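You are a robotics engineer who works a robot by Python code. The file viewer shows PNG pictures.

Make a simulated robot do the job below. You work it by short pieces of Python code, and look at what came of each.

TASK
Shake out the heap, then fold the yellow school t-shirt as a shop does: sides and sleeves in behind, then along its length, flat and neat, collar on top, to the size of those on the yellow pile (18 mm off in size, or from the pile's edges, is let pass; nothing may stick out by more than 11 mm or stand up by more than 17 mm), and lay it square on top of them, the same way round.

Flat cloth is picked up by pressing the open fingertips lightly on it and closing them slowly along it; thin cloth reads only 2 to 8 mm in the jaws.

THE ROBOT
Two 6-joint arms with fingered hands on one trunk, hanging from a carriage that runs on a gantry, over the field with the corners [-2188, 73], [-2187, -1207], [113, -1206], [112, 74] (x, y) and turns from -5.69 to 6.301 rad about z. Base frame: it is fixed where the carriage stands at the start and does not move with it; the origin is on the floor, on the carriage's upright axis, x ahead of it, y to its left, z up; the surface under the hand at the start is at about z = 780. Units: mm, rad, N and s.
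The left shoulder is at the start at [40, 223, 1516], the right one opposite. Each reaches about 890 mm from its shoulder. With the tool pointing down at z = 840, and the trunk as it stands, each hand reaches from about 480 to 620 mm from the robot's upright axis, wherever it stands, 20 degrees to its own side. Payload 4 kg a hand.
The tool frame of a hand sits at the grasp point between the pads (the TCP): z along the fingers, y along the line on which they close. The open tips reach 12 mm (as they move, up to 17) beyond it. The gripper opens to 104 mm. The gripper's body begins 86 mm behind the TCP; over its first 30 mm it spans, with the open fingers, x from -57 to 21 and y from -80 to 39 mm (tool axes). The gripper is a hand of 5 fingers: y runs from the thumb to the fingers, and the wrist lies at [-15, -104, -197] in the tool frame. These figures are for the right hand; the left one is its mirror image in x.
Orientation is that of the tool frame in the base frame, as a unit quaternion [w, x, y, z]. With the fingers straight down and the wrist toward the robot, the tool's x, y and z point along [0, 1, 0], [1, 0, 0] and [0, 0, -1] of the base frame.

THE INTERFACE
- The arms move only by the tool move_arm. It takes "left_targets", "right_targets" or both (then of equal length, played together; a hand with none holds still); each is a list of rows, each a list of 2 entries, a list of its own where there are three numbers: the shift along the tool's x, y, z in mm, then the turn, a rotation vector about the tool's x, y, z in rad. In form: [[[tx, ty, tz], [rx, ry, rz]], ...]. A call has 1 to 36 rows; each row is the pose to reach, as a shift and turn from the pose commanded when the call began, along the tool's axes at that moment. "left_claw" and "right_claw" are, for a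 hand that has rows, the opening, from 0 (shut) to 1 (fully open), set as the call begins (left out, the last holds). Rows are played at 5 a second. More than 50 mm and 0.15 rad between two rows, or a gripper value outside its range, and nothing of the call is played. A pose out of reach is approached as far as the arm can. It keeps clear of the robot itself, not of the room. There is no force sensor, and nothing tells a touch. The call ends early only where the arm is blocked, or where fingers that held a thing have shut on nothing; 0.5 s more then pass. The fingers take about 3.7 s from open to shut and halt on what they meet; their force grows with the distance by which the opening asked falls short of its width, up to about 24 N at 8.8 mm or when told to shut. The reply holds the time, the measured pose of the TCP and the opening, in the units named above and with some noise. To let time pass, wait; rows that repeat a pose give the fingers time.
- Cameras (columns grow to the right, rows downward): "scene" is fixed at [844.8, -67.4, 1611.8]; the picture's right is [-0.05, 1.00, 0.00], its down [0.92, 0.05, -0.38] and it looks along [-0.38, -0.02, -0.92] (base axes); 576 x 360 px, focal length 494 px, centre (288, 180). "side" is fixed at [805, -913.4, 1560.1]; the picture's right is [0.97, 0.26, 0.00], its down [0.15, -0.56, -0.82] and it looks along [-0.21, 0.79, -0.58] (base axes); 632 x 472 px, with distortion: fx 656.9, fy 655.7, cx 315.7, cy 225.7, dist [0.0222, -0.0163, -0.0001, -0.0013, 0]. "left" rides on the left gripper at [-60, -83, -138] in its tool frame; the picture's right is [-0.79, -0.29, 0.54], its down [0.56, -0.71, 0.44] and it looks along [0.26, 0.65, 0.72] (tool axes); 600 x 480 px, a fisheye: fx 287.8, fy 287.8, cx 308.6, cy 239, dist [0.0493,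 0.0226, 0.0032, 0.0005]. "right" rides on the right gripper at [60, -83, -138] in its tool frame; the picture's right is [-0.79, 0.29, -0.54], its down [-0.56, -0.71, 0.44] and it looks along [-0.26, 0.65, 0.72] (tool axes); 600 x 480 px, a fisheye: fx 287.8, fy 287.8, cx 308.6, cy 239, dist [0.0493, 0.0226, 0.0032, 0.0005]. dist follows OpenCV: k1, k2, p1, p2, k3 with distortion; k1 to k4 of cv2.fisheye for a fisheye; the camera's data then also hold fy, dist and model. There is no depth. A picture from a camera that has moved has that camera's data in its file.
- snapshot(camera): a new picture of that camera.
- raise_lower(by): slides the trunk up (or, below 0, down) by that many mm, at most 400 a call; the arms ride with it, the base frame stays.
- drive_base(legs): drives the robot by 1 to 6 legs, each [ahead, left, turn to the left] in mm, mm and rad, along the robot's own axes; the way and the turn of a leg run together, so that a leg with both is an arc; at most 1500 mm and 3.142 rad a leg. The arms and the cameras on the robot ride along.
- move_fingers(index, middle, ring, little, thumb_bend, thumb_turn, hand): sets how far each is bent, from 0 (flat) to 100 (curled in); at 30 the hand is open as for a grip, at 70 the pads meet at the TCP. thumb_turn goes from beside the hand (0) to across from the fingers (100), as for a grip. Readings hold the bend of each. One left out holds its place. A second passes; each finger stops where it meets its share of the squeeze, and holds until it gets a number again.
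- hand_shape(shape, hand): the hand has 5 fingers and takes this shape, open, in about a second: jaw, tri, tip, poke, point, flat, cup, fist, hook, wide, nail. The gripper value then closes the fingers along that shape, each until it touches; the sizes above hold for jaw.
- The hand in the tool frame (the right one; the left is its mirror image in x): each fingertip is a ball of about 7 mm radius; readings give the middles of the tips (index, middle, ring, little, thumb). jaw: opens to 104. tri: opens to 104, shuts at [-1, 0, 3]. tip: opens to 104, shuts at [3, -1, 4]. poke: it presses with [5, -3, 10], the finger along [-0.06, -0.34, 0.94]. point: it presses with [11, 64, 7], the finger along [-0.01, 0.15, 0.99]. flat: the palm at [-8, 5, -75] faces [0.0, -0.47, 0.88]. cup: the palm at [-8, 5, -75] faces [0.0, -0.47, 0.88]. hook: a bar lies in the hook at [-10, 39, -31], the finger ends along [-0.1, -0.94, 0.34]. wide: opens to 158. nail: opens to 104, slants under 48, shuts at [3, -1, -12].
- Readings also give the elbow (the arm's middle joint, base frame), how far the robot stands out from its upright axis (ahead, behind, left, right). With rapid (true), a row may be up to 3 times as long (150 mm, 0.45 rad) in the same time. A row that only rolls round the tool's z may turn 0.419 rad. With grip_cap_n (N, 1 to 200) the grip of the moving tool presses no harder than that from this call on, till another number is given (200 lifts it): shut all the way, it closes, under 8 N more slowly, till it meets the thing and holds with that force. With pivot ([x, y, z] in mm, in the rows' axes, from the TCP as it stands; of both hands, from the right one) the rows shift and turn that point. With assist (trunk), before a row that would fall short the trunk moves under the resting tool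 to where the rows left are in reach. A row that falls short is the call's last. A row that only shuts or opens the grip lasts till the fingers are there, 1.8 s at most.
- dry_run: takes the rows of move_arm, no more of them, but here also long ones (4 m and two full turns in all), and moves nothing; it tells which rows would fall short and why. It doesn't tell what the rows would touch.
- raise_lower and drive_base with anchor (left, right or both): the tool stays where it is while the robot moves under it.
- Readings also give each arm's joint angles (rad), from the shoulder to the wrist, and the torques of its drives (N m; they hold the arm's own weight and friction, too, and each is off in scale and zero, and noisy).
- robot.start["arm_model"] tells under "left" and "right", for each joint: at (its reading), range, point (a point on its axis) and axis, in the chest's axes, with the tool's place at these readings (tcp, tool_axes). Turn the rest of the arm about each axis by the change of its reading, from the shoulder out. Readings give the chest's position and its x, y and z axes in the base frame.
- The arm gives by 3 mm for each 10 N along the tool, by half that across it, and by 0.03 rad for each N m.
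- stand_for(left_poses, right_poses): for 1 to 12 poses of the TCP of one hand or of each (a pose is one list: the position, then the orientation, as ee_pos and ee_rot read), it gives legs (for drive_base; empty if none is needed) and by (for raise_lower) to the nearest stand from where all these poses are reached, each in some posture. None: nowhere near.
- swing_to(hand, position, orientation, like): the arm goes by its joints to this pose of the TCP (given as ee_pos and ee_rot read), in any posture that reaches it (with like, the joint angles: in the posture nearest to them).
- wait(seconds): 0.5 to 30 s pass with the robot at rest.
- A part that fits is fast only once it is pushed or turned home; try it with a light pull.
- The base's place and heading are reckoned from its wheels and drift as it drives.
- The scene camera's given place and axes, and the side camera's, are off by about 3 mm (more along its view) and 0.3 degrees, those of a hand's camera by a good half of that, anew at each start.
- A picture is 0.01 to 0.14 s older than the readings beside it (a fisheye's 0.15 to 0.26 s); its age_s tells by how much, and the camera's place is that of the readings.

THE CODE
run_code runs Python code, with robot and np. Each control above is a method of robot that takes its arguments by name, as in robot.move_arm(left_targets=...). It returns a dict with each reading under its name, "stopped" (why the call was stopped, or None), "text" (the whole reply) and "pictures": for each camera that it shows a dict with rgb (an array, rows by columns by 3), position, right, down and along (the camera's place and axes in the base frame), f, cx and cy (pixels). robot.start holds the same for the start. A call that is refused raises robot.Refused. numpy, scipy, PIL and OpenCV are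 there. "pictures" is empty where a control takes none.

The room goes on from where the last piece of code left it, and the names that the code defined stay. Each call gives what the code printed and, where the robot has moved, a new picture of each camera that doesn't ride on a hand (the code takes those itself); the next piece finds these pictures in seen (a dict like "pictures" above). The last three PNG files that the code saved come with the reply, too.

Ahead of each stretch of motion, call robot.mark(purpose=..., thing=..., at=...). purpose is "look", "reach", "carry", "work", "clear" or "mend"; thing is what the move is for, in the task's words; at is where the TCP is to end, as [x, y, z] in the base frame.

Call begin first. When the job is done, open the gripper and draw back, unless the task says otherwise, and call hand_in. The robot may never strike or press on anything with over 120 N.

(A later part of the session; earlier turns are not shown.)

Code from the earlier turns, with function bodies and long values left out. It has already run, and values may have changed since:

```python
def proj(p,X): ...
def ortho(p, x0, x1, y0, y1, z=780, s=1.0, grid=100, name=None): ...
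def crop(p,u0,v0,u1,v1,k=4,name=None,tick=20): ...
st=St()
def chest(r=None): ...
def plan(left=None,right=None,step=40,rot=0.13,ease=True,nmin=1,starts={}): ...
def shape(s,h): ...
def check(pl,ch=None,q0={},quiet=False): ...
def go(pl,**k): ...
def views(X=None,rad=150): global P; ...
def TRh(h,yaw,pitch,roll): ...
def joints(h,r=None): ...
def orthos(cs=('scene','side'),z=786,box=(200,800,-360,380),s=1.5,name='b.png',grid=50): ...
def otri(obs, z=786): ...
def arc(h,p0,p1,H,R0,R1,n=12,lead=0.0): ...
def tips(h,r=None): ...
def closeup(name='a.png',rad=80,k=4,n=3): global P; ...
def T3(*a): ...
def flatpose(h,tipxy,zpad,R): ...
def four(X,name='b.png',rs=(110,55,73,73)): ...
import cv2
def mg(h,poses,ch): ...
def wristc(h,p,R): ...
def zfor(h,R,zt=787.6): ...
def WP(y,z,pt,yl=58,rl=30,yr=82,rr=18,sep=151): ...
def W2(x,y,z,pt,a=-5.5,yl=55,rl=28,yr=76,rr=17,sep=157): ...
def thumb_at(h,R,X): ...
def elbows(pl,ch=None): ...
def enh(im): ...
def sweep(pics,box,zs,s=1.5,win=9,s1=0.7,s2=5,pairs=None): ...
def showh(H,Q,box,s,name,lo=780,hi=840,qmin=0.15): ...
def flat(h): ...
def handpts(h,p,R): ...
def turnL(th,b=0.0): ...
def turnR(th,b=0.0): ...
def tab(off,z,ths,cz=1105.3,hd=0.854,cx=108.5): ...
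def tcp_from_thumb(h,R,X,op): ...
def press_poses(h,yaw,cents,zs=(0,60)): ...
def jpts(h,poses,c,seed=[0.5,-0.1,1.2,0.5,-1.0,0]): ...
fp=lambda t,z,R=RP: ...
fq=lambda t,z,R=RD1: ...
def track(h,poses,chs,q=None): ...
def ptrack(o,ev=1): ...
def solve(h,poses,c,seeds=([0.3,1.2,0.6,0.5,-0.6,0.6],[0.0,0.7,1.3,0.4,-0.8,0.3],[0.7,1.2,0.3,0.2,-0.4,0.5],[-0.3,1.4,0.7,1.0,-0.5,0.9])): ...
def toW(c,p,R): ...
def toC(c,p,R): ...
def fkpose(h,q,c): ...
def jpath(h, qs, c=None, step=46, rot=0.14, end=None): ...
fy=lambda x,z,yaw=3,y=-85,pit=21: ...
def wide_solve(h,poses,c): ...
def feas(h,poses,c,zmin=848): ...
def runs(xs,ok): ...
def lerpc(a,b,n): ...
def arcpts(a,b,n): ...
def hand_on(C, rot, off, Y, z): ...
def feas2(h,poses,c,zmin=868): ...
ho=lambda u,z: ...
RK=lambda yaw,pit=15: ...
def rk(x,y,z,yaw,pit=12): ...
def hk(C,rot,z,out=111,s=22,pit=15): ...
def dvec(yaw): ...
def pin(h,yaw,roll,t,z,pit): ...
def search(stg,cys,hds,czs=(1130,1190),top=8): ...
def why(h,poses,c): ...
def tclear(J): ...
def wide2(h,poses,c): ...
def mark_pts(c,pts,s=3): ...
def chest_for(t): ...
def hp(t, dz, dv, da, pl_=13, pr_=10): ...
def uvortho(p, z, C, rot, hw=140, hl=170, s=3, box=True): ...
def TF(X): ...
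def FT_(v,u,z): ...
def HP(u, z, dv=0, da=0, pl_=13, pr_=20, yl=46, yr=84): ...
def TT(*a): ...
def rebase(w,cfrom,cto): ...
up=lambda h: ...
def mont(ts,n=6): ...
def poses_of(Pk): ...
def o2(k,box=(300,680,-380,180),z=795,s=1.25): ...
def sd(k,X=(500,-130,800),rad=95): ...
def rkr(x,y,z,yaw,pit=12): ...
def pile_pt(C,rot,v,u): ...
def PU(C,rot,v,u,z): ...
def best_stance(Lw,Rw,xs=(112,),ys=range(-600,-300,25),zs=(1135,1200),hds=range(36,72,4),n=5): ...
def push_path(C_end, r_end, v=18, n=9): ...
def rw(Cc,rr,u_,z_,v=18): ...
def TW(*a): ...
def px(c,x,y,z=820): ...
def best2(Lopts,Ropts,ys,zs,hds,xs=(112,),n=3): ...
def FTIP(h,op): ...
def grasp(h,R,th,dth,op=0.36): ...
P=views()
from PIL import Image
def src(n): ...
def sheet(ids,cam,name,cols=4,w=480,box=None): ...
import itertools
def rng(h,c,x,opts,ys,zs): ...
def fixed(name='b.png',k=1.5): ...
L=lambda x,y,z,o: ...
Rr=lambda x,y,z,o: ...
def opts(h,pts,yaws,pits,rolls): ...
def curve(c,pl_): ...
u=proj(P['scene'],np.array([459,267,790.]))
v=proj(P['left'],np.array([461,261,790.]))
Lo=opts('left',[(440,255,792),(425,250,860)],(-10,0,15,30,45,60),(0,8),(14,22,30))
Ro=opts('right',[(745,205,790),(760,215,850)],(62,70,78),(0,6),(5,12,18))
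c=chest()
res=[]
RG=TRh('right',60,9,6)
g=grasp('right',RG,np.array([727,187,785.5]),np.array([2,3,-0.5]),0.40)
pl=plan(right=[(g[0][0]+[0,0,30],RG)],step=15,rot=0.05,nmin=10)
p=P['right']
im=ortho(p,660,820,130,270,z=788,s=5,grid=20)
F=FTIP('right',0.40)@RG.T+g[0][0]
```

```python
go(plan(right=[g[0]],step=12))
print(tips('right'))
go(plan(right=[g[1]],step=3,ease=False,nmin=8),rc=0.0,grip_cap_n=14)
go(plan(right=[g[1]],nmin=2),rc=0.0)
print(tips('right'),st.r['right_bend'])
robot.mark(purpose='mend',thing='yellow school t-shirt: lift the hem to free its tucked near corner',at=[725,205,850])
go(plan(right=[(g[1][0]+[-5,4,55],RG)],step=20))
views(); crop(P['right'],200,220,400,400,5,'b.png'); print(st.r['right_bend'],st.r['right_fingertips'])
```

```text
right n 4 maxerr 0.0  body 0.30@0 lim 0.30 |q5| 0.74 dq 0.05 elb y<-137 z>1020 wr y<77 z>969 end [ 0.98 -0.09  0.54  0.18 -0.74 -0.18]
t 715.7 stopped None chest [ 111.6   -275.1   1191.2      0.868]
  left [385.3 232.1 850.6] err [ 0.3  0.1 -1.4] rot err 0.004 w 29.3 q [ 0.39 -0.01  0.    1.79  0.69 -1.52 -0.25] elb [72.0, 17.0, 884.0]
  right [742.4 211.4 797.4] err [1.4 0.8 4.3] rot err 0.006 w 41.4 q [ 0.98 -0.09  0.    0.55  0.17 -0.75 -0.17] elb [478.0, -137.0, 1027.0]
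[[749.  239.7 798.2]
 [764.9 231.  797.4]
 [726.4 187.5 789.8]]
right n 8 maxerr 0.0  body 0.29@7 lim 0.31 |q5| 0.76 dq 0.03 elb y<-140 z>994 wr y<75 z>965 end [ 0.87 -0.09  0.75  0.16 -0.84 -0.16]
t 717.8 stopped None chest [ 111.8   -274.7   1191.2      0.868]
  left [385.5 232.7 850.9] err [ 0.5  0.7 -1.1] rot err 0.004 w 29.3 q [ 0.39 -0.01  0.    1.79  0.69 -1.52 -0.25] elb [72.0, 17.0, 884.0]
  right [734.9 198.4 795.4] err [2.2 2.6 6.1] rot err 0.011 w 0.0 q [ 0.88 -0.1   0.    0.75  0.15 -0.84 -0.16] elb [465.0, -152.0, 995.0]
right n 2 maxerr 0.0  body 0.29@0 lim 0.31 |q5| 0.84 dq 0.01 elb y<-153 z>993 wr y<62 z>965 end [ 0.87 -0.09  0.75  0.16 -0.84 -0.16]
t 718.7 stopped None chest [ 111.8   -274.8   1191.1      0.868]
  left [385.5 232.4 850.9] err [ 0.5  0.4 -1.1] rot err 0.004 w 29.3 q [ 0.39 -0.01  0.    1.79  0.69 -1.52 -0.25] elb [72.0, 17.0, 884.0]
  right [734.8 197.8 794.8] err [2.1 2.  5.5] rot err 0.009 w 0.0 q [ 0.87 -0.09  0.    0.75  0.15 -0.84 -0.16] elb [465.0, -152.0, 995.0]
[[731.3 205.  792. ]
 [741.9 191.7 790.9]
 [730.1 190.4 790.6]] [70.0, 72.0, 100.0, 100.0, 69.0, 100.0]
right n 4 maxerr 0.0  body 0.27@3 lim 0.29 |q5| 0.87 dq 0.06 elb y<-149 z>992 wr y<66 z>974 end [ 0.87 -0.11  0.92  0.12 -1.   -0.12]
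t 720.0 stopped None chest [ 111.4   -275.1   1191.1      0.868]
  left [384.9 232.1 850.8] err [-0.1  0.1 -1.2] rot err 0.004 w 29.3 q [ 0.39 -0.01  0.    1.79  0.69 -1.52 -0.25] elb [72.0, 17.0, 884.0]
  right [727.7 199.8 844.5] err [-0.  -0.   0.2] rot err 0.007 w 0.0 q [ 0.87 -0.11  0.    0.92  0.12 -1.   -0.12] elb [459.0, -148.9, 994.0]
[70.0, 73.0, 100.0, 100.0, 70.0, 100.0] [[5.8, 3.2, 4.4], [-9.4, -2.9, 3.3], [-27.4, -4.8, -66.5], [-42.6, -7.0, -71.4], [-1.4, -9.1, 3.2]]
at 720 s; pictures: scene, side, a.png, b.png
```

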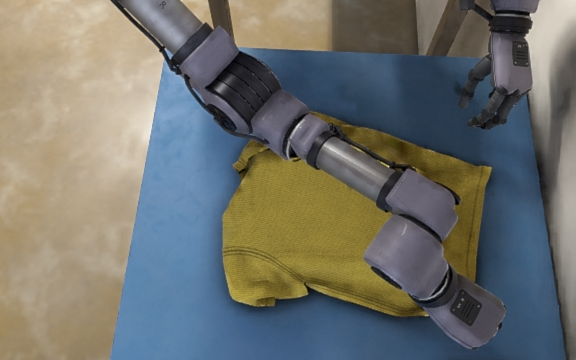

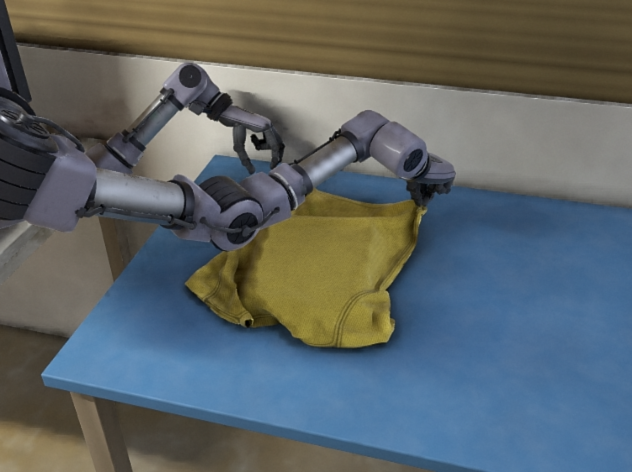

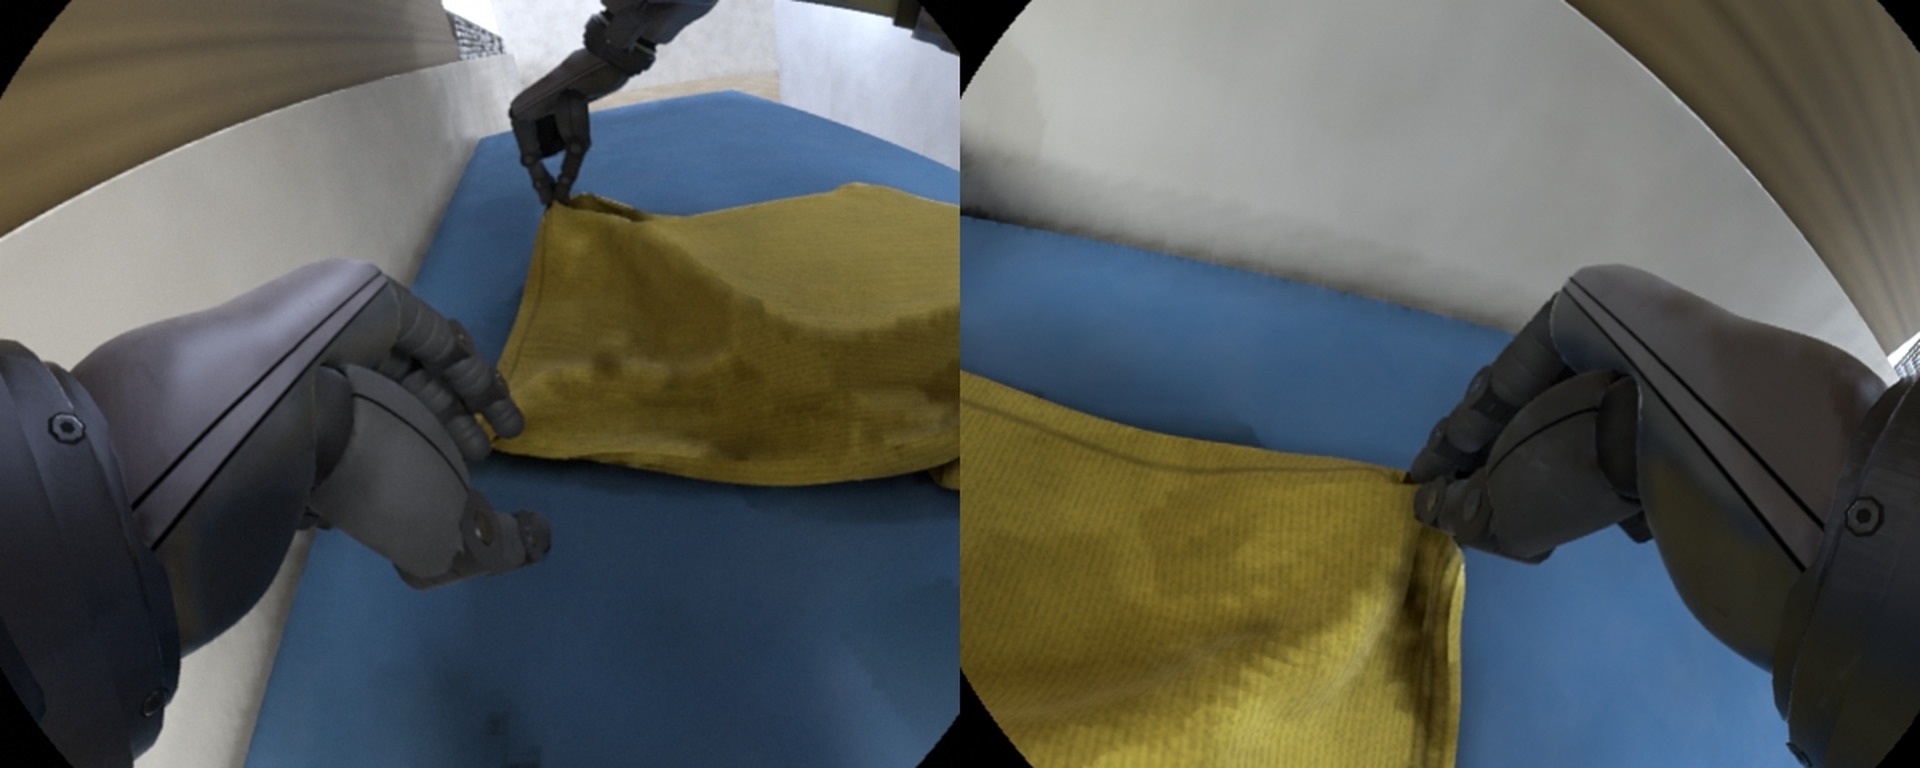

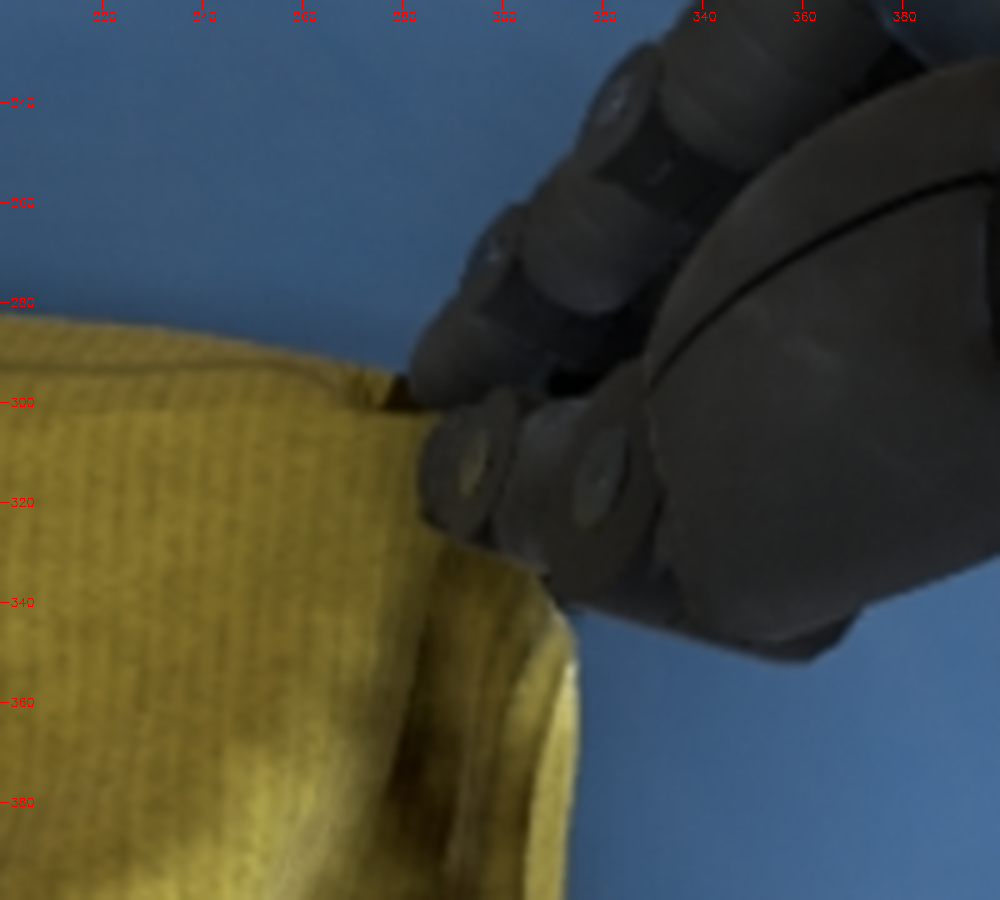

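```python
P112=P
c=chest(); res=[]
for o in itertools.product((50,60,70,80,90),(9,20,30,40,50,60),(6,20,35,50)):
    m=feas2('right',[Rr(560,225,1165,o)],c)[0].min(); res.append((round(float(m),2),o))
res.sort(reverse=True); print(res[:25])
pl=plan(right=[Rr(665,212,1000,(65,24,15)),Rr(560,225,1165,(70,40,25))],step=35); check(pl)
```

```text
[(0.42, (90, 40, 50)), (0.41, (90, 60, 35)), (0.41, (80, 50, 50)), (0.4, (90, 30, 50)), (0.39, (90, 50, 35)), (0.39, (80, 40, 50)), (0.38, (90, 20, 50)), (0.37, (80, 30, 50)), (0.37, (70, 60, 50)), (0.36, (90, 40, 35)), (0.35, (80, 20, 50)), (0.34, (90, 30, 35)), (0.34, (80, 60, 35)), (0.34, (70, 50, 50)), (0.33, (80, 60, 50)), (0.33, (80, 9, 50)), (0.33, (70, 40, 50)), (0.32, (90, 9, 50)), (0.32, (80, 50, 35)), (0.31, (90, 60, 20)), (0.31, (90, 50, 50)), (0.31, (90, 20, 35)), (0.31, (70, 30, 50)), (0.3, (80, 40, 35)), (0.3, (70, 20, 50))]
right n 12 maxerr 0.0  body 0.09@11 lim 0.10 |q5| 1.04 dq 0.13 elb y<-117 z>976 wr y<62 z>1032 end [ 0.87 -0.3   1.75  0.43 -1.37 -0.05]
at 720 s; pictures: none, as the robot has not moved
```

```python
robot.mark(purpose='mend',thing='yellow school t-shirt: lift the hem to free its tucked near corner',at=[560,225,1165])
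pl=plan(right=[Rr(665,212,1000,(70,20,22)),Rr(560,225,1165,(80,32,36))],step=32); go(pl)
views(); P113=P; print(st.r['right_bend'])
```

```text
right n 13 maxerr 0.0  body 0.28@0 lim 0.29 |q5| 1.04 dq 0.10 elb y<-132 z>990 wr y<62 z>1032 end [ 1.   -0.11  1.52  0.89 -1.46  0.02]
t 723.2 stopped None chest [ 111.4   -275.2   1191.1      0.868]
  left [385.  231.9 850.6] err [-0.  -0.1 -1.4] rot err 0.004 w 29.3 q [ 0.39 -0.01  0.    1.79  0.69 -1.52 -0.25] elb [72.0, 17.0, 884.0]
  right [ 559.6  225.6 1165.1] err [-0.4  0.6  0.1] rot err 0.005 w 0.0 q [ 1.01 -0.11  0.    1.52  0.88 -1.47  0.02] elb [476.0, -131.0, 1034.0]
[70.0, 72.0, 100.0, 100.0, 70.0, 100.0]
at 723 s; pictures: scene, side, a.png
```

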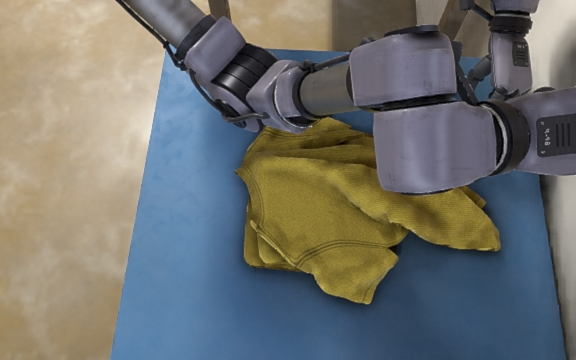

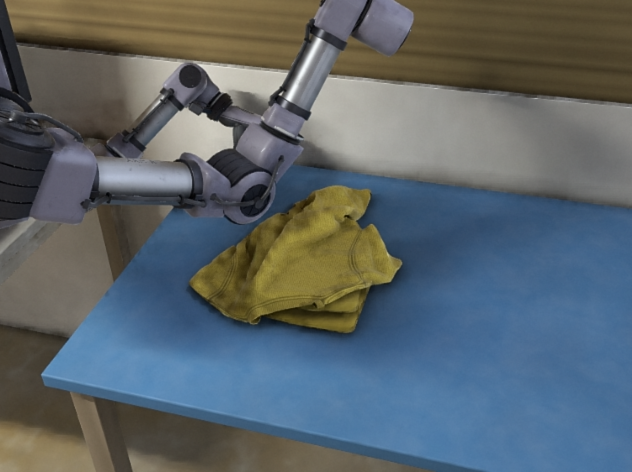

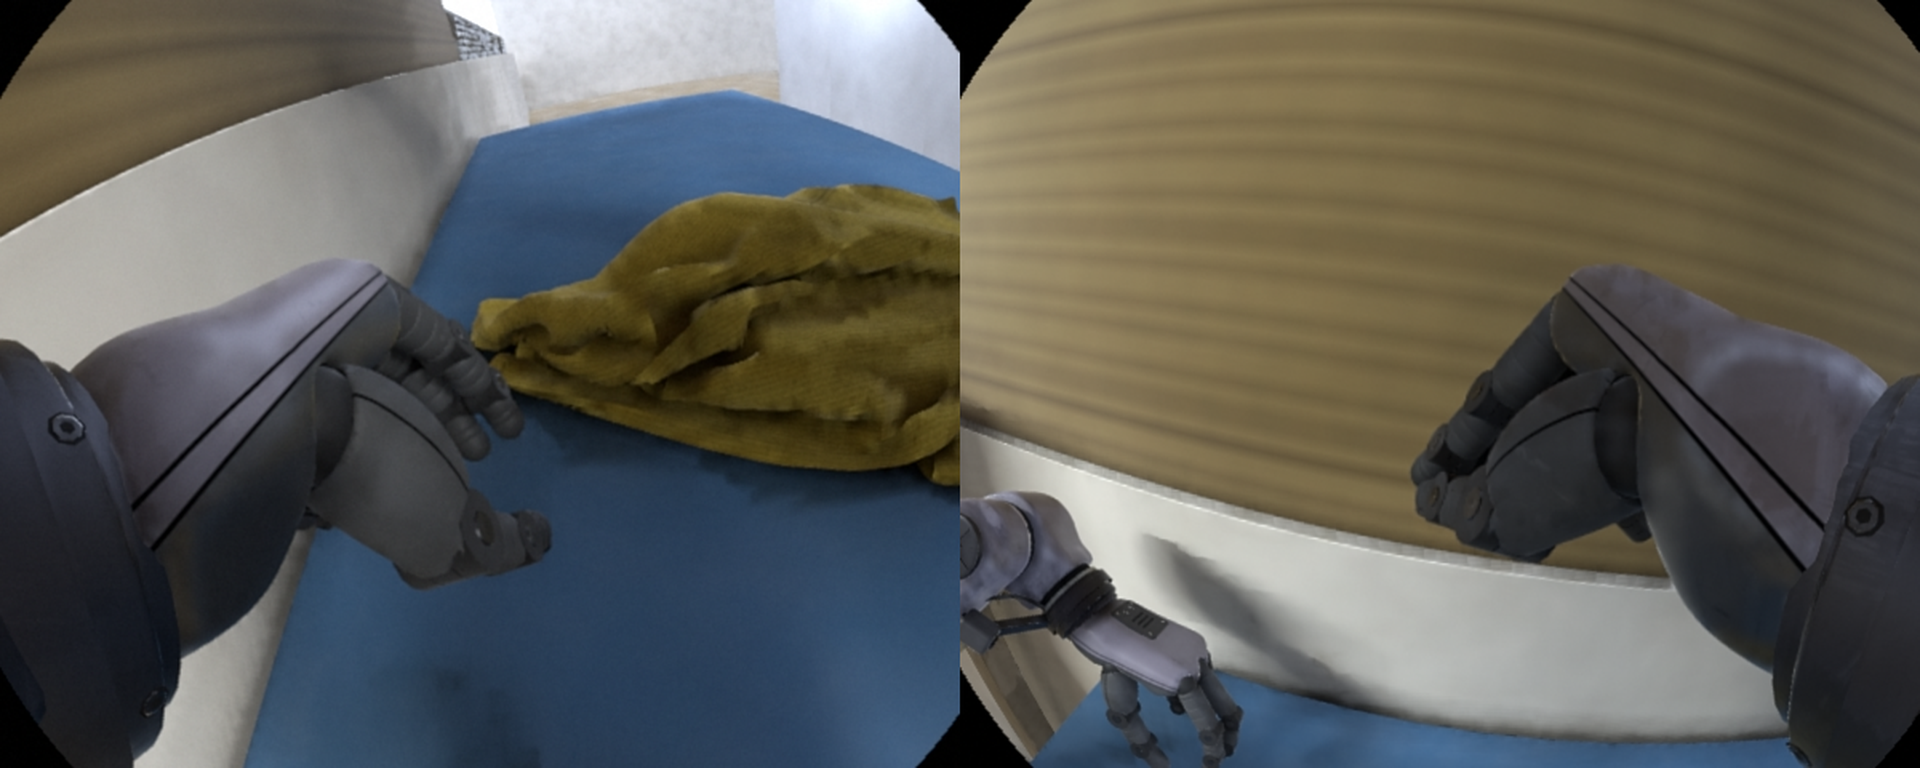

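```python
crop(P['left'],280,100,600,320,5,'a.png'); crop(P['scene'],380,150,520,280,7,'b.png'); crop(P['side'],180,170,420,345,6,'c.png')
```

```text
at 723 s; pictures: a.png, b.png, c.png
```

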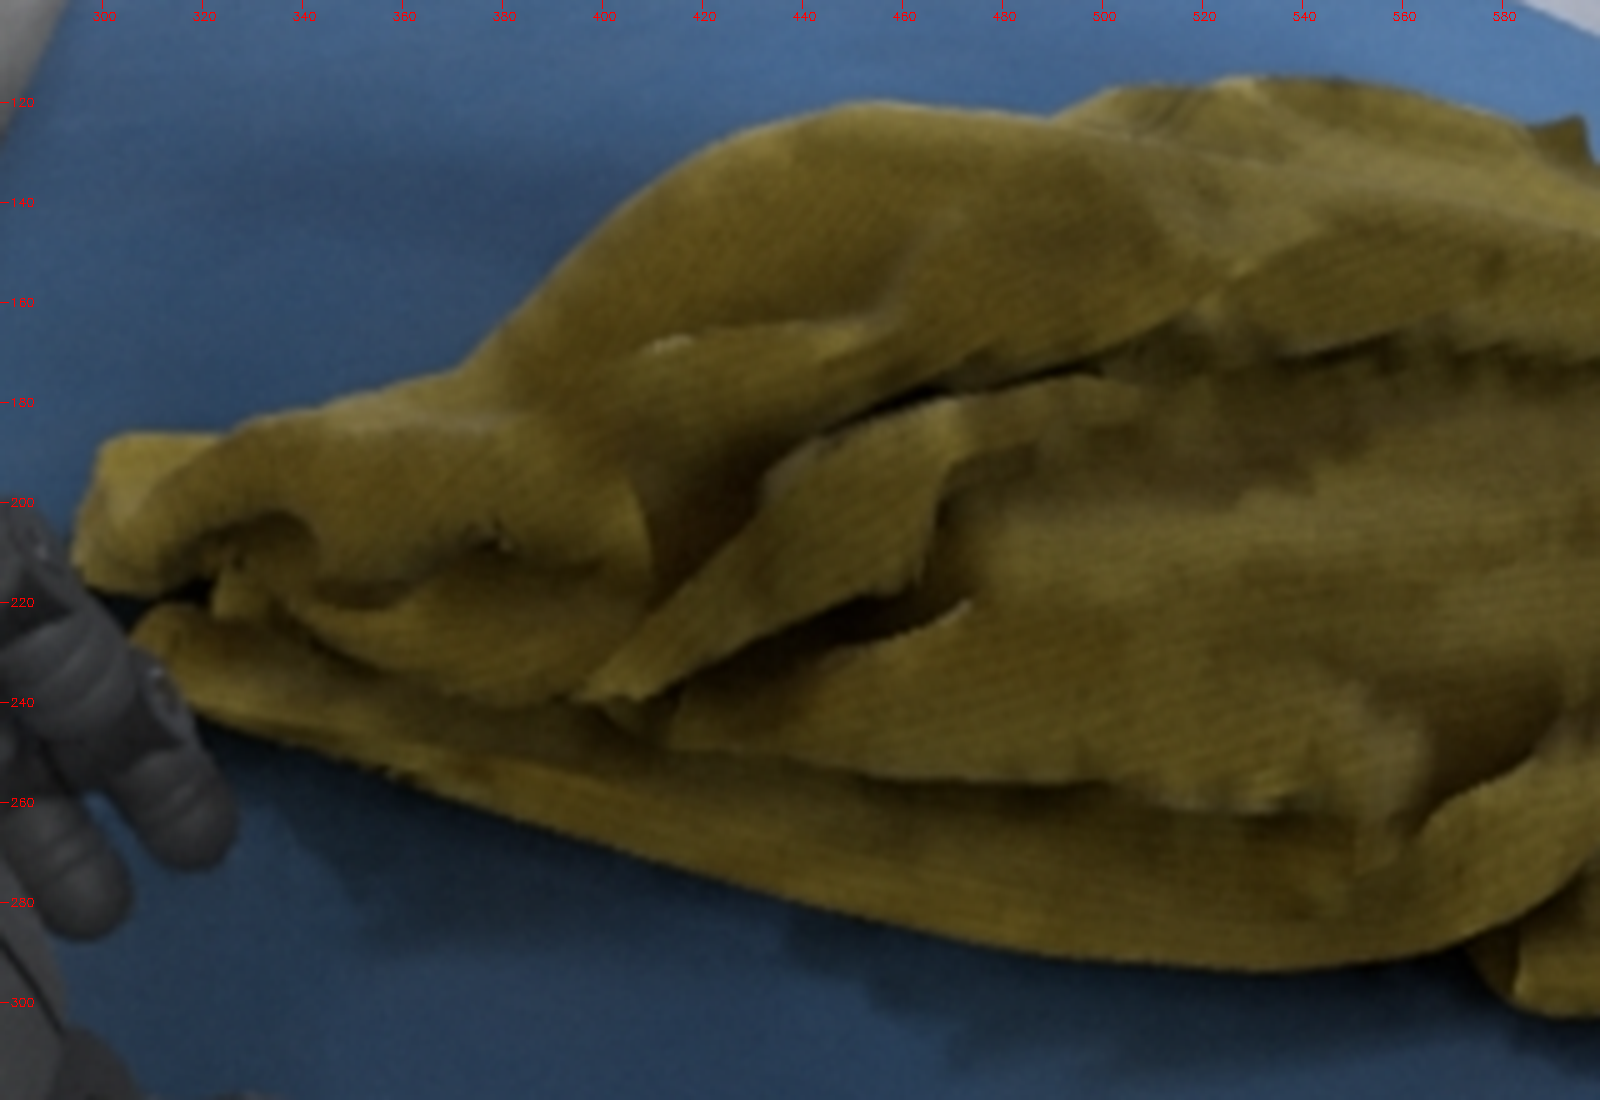

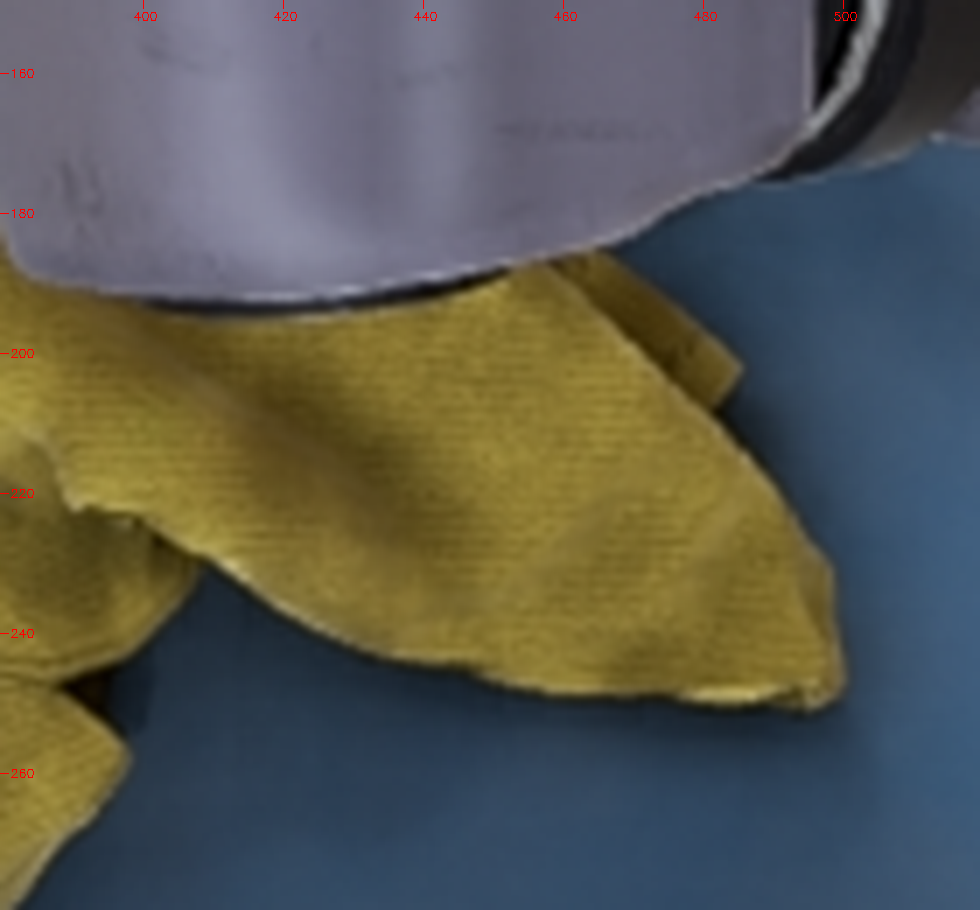

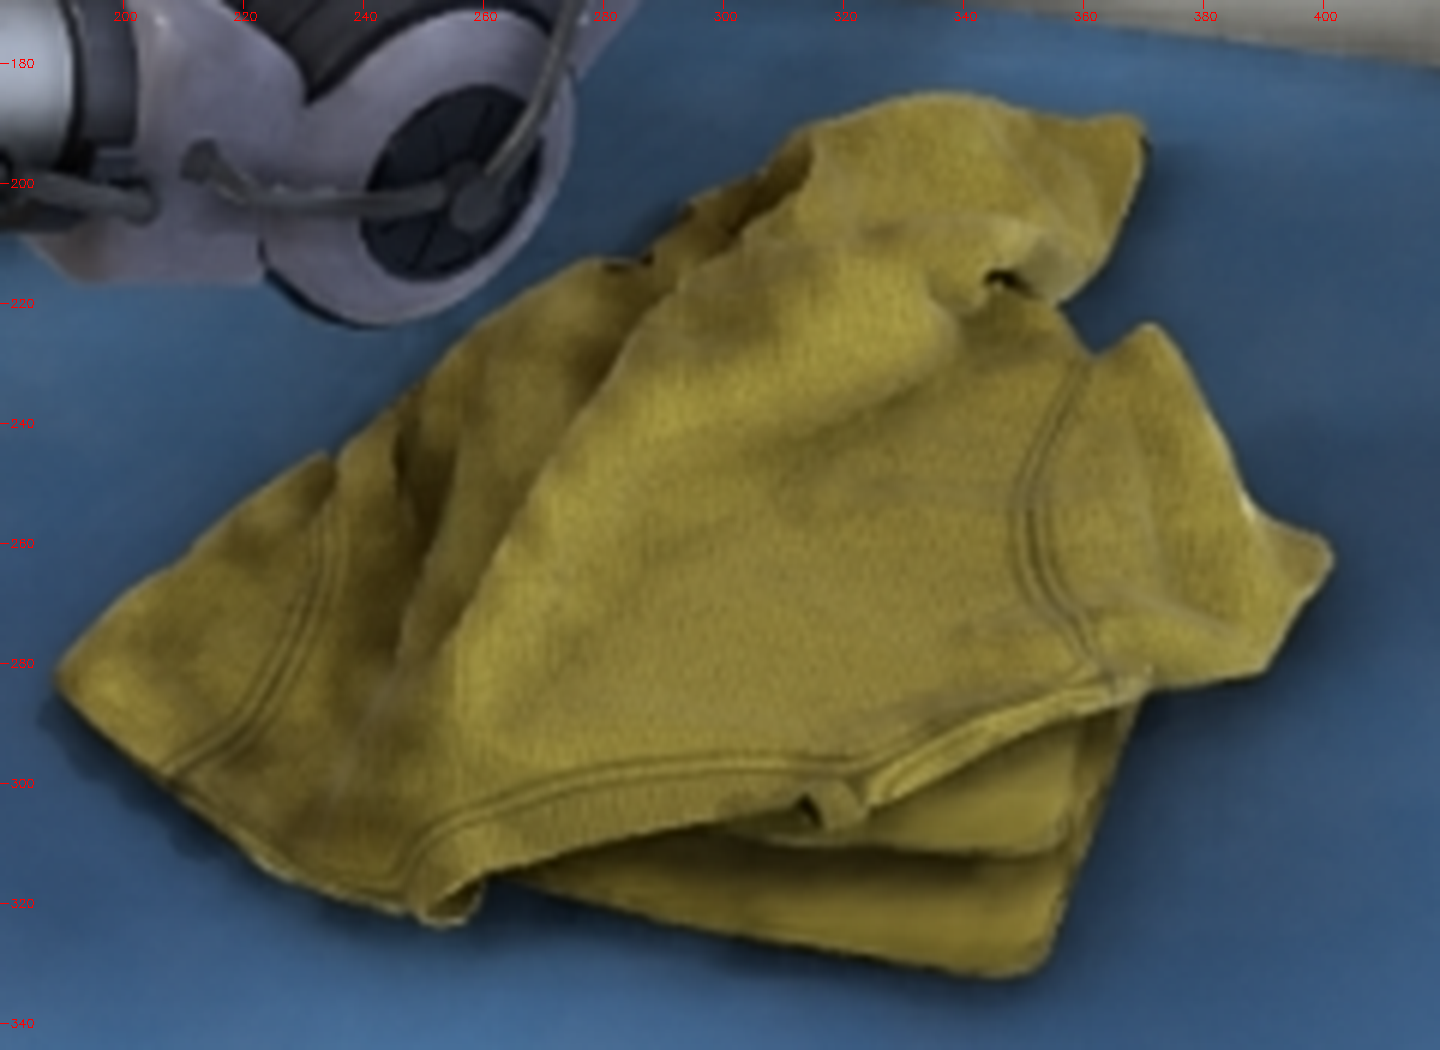

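```python
robot.mark(purpose='mend',thing='yellow school t-shirt: find the dropped hem corner',at=[752,262,880])
c=chest(); res=[]
for o in itertools.product((50,60,70,80),(10,20,30),(6,15,25)):
    m=feas2('right',[Rr(752,262,880,o)],c)[0].min(); res.append((round(float(m),2),o))
res.sort(reverse=True); print(res[:10])
pl=plan(right=[Rr(690,240,1020,(72,30,22)),Rr(752,262,880,(66,28,8))],step=40); go(pl,rc=0.6)
views(); P114=P; orthos(z=795,box=(300,800,-250,380),s=1.9,name='b.png')
```

```text
[(0.35, (70, 30, 6)), (0.34, (60, 30, 15)), (0.3, (50, 30, 25)), (0.29, (50, 20, 25)), (0.28, (60, 30, 6)), (0.28, (60, 20, 6)), (0.28, (50, 20, 15)), (0.26, (50, 30, 15)), (0.23, (50, 20, 6)), (0.22, (50, 30, 6))]
right n 10 maxerr 0.0  body 0.31@0 lim 0.31 |q5| 0.64 dq 0.15 elb y<-136 z>1012 wr y<78 z>1002 end [ 0.99 -0.07  0.7   0.51 -0.64 -0.47]
t 725.7 stopped None chest [ 111.3   -275.3   1191.1      0.868]
  left [384.9 231.8 850.5] err [-0.1 -0.2 -1.5] rot err 0.004 w 29.3 q [ 0.39 -0.01  0.    1.79  0.69 -1.52 -0.25] elb [72.0, 17.0, 884.0]
  right [752.2 261.7 879.1] err [ 0.2 -0.3 -0.9] rot err 0.004 w 65.7 q [ 0.99 -0.07  0.    0.69  0.52 -0.64 -0.48] elb [486.0, -141.0, 1029.0]
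at 726 s; pictures: scene, side, a.png, b.png
```

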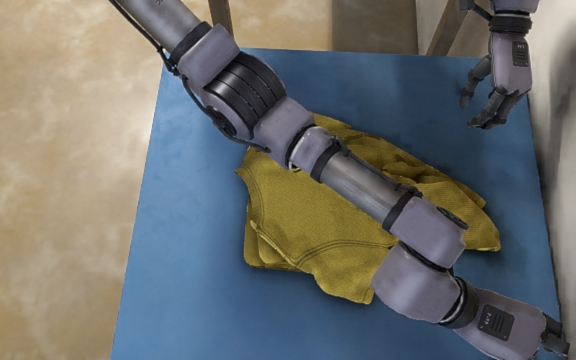

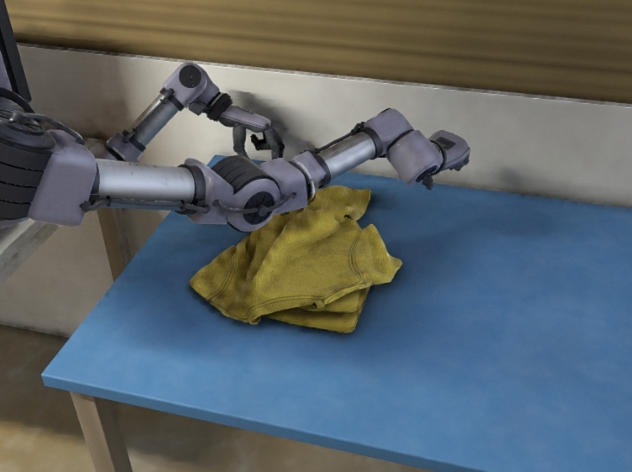

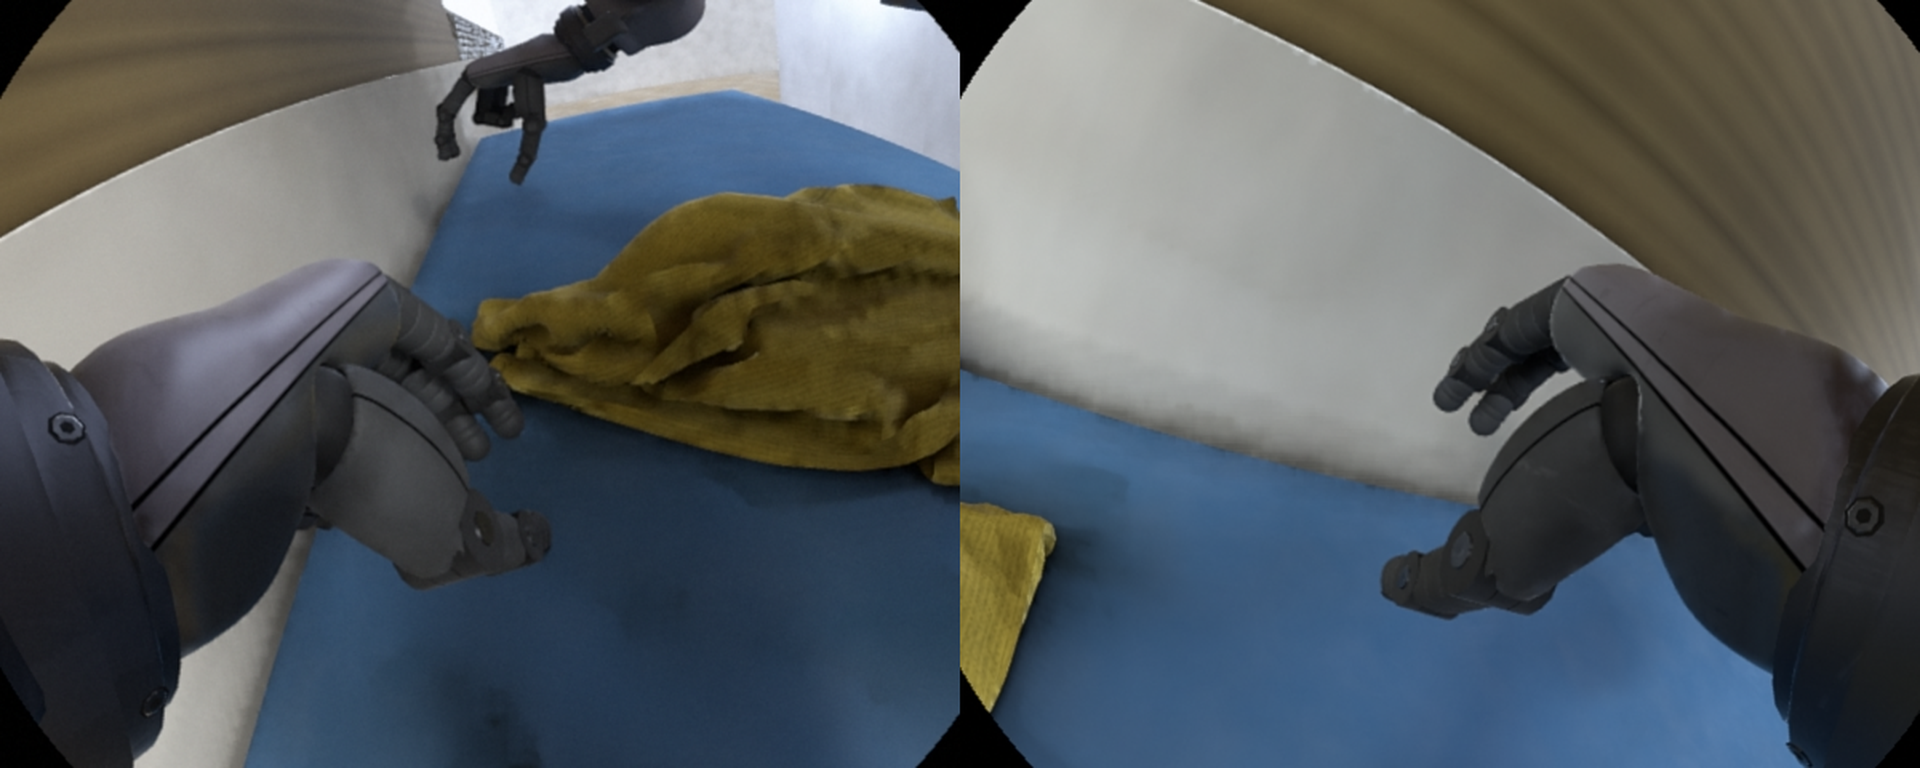

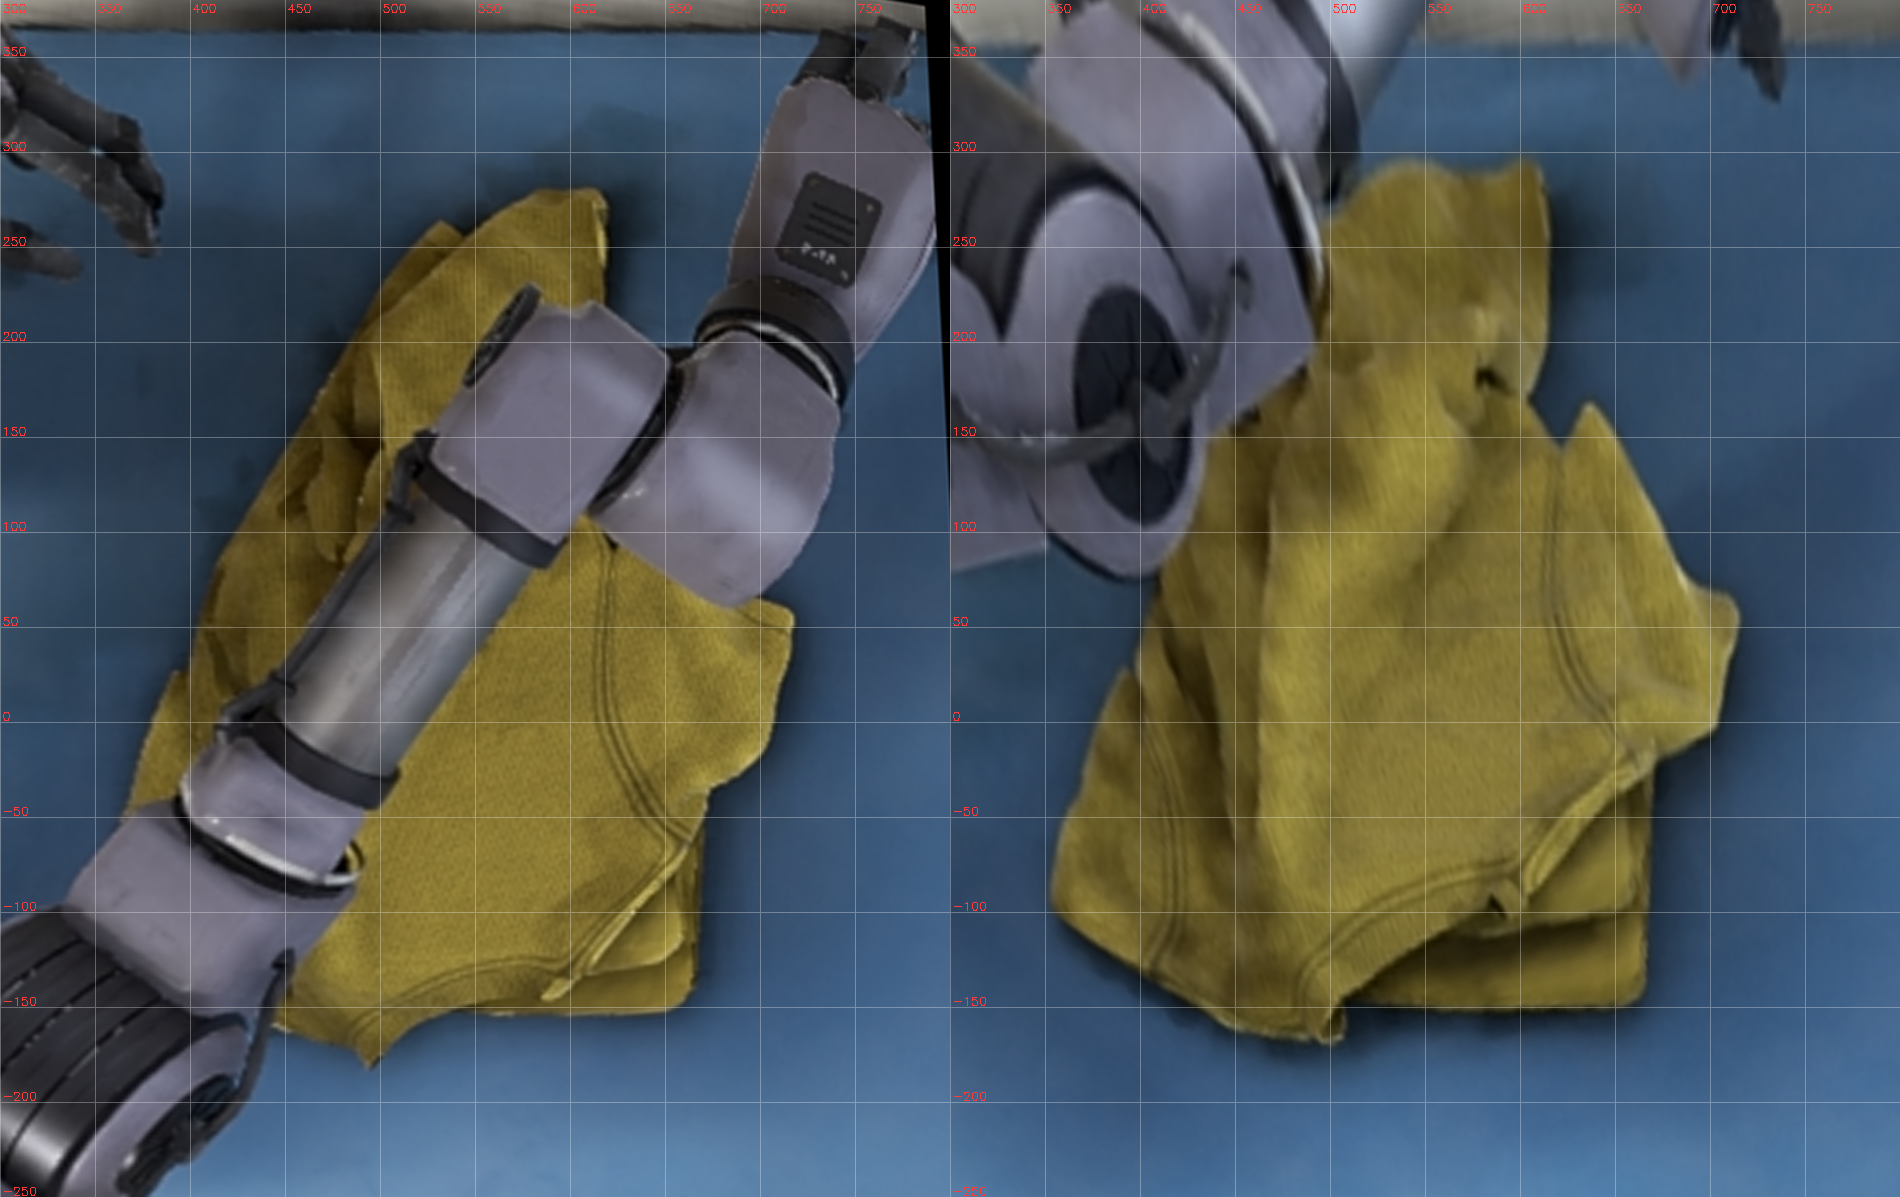

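```python
import linecache
print(src.__code__.co_filename, views.__code__.co_filename)
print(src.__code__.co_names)
ks=[k for k in linecache.cache.keys() if not k.startswith('/')]
print(len(ks),ks[:5],ks[-5:])
```

```text
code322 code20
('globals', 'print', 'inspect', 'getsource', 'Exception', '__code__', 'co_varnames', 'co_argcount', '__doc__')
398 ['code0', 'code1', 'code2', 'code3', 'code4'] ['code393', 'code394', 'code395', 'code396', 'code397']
at 726 s; pictures: none, as the robot has not moved
```

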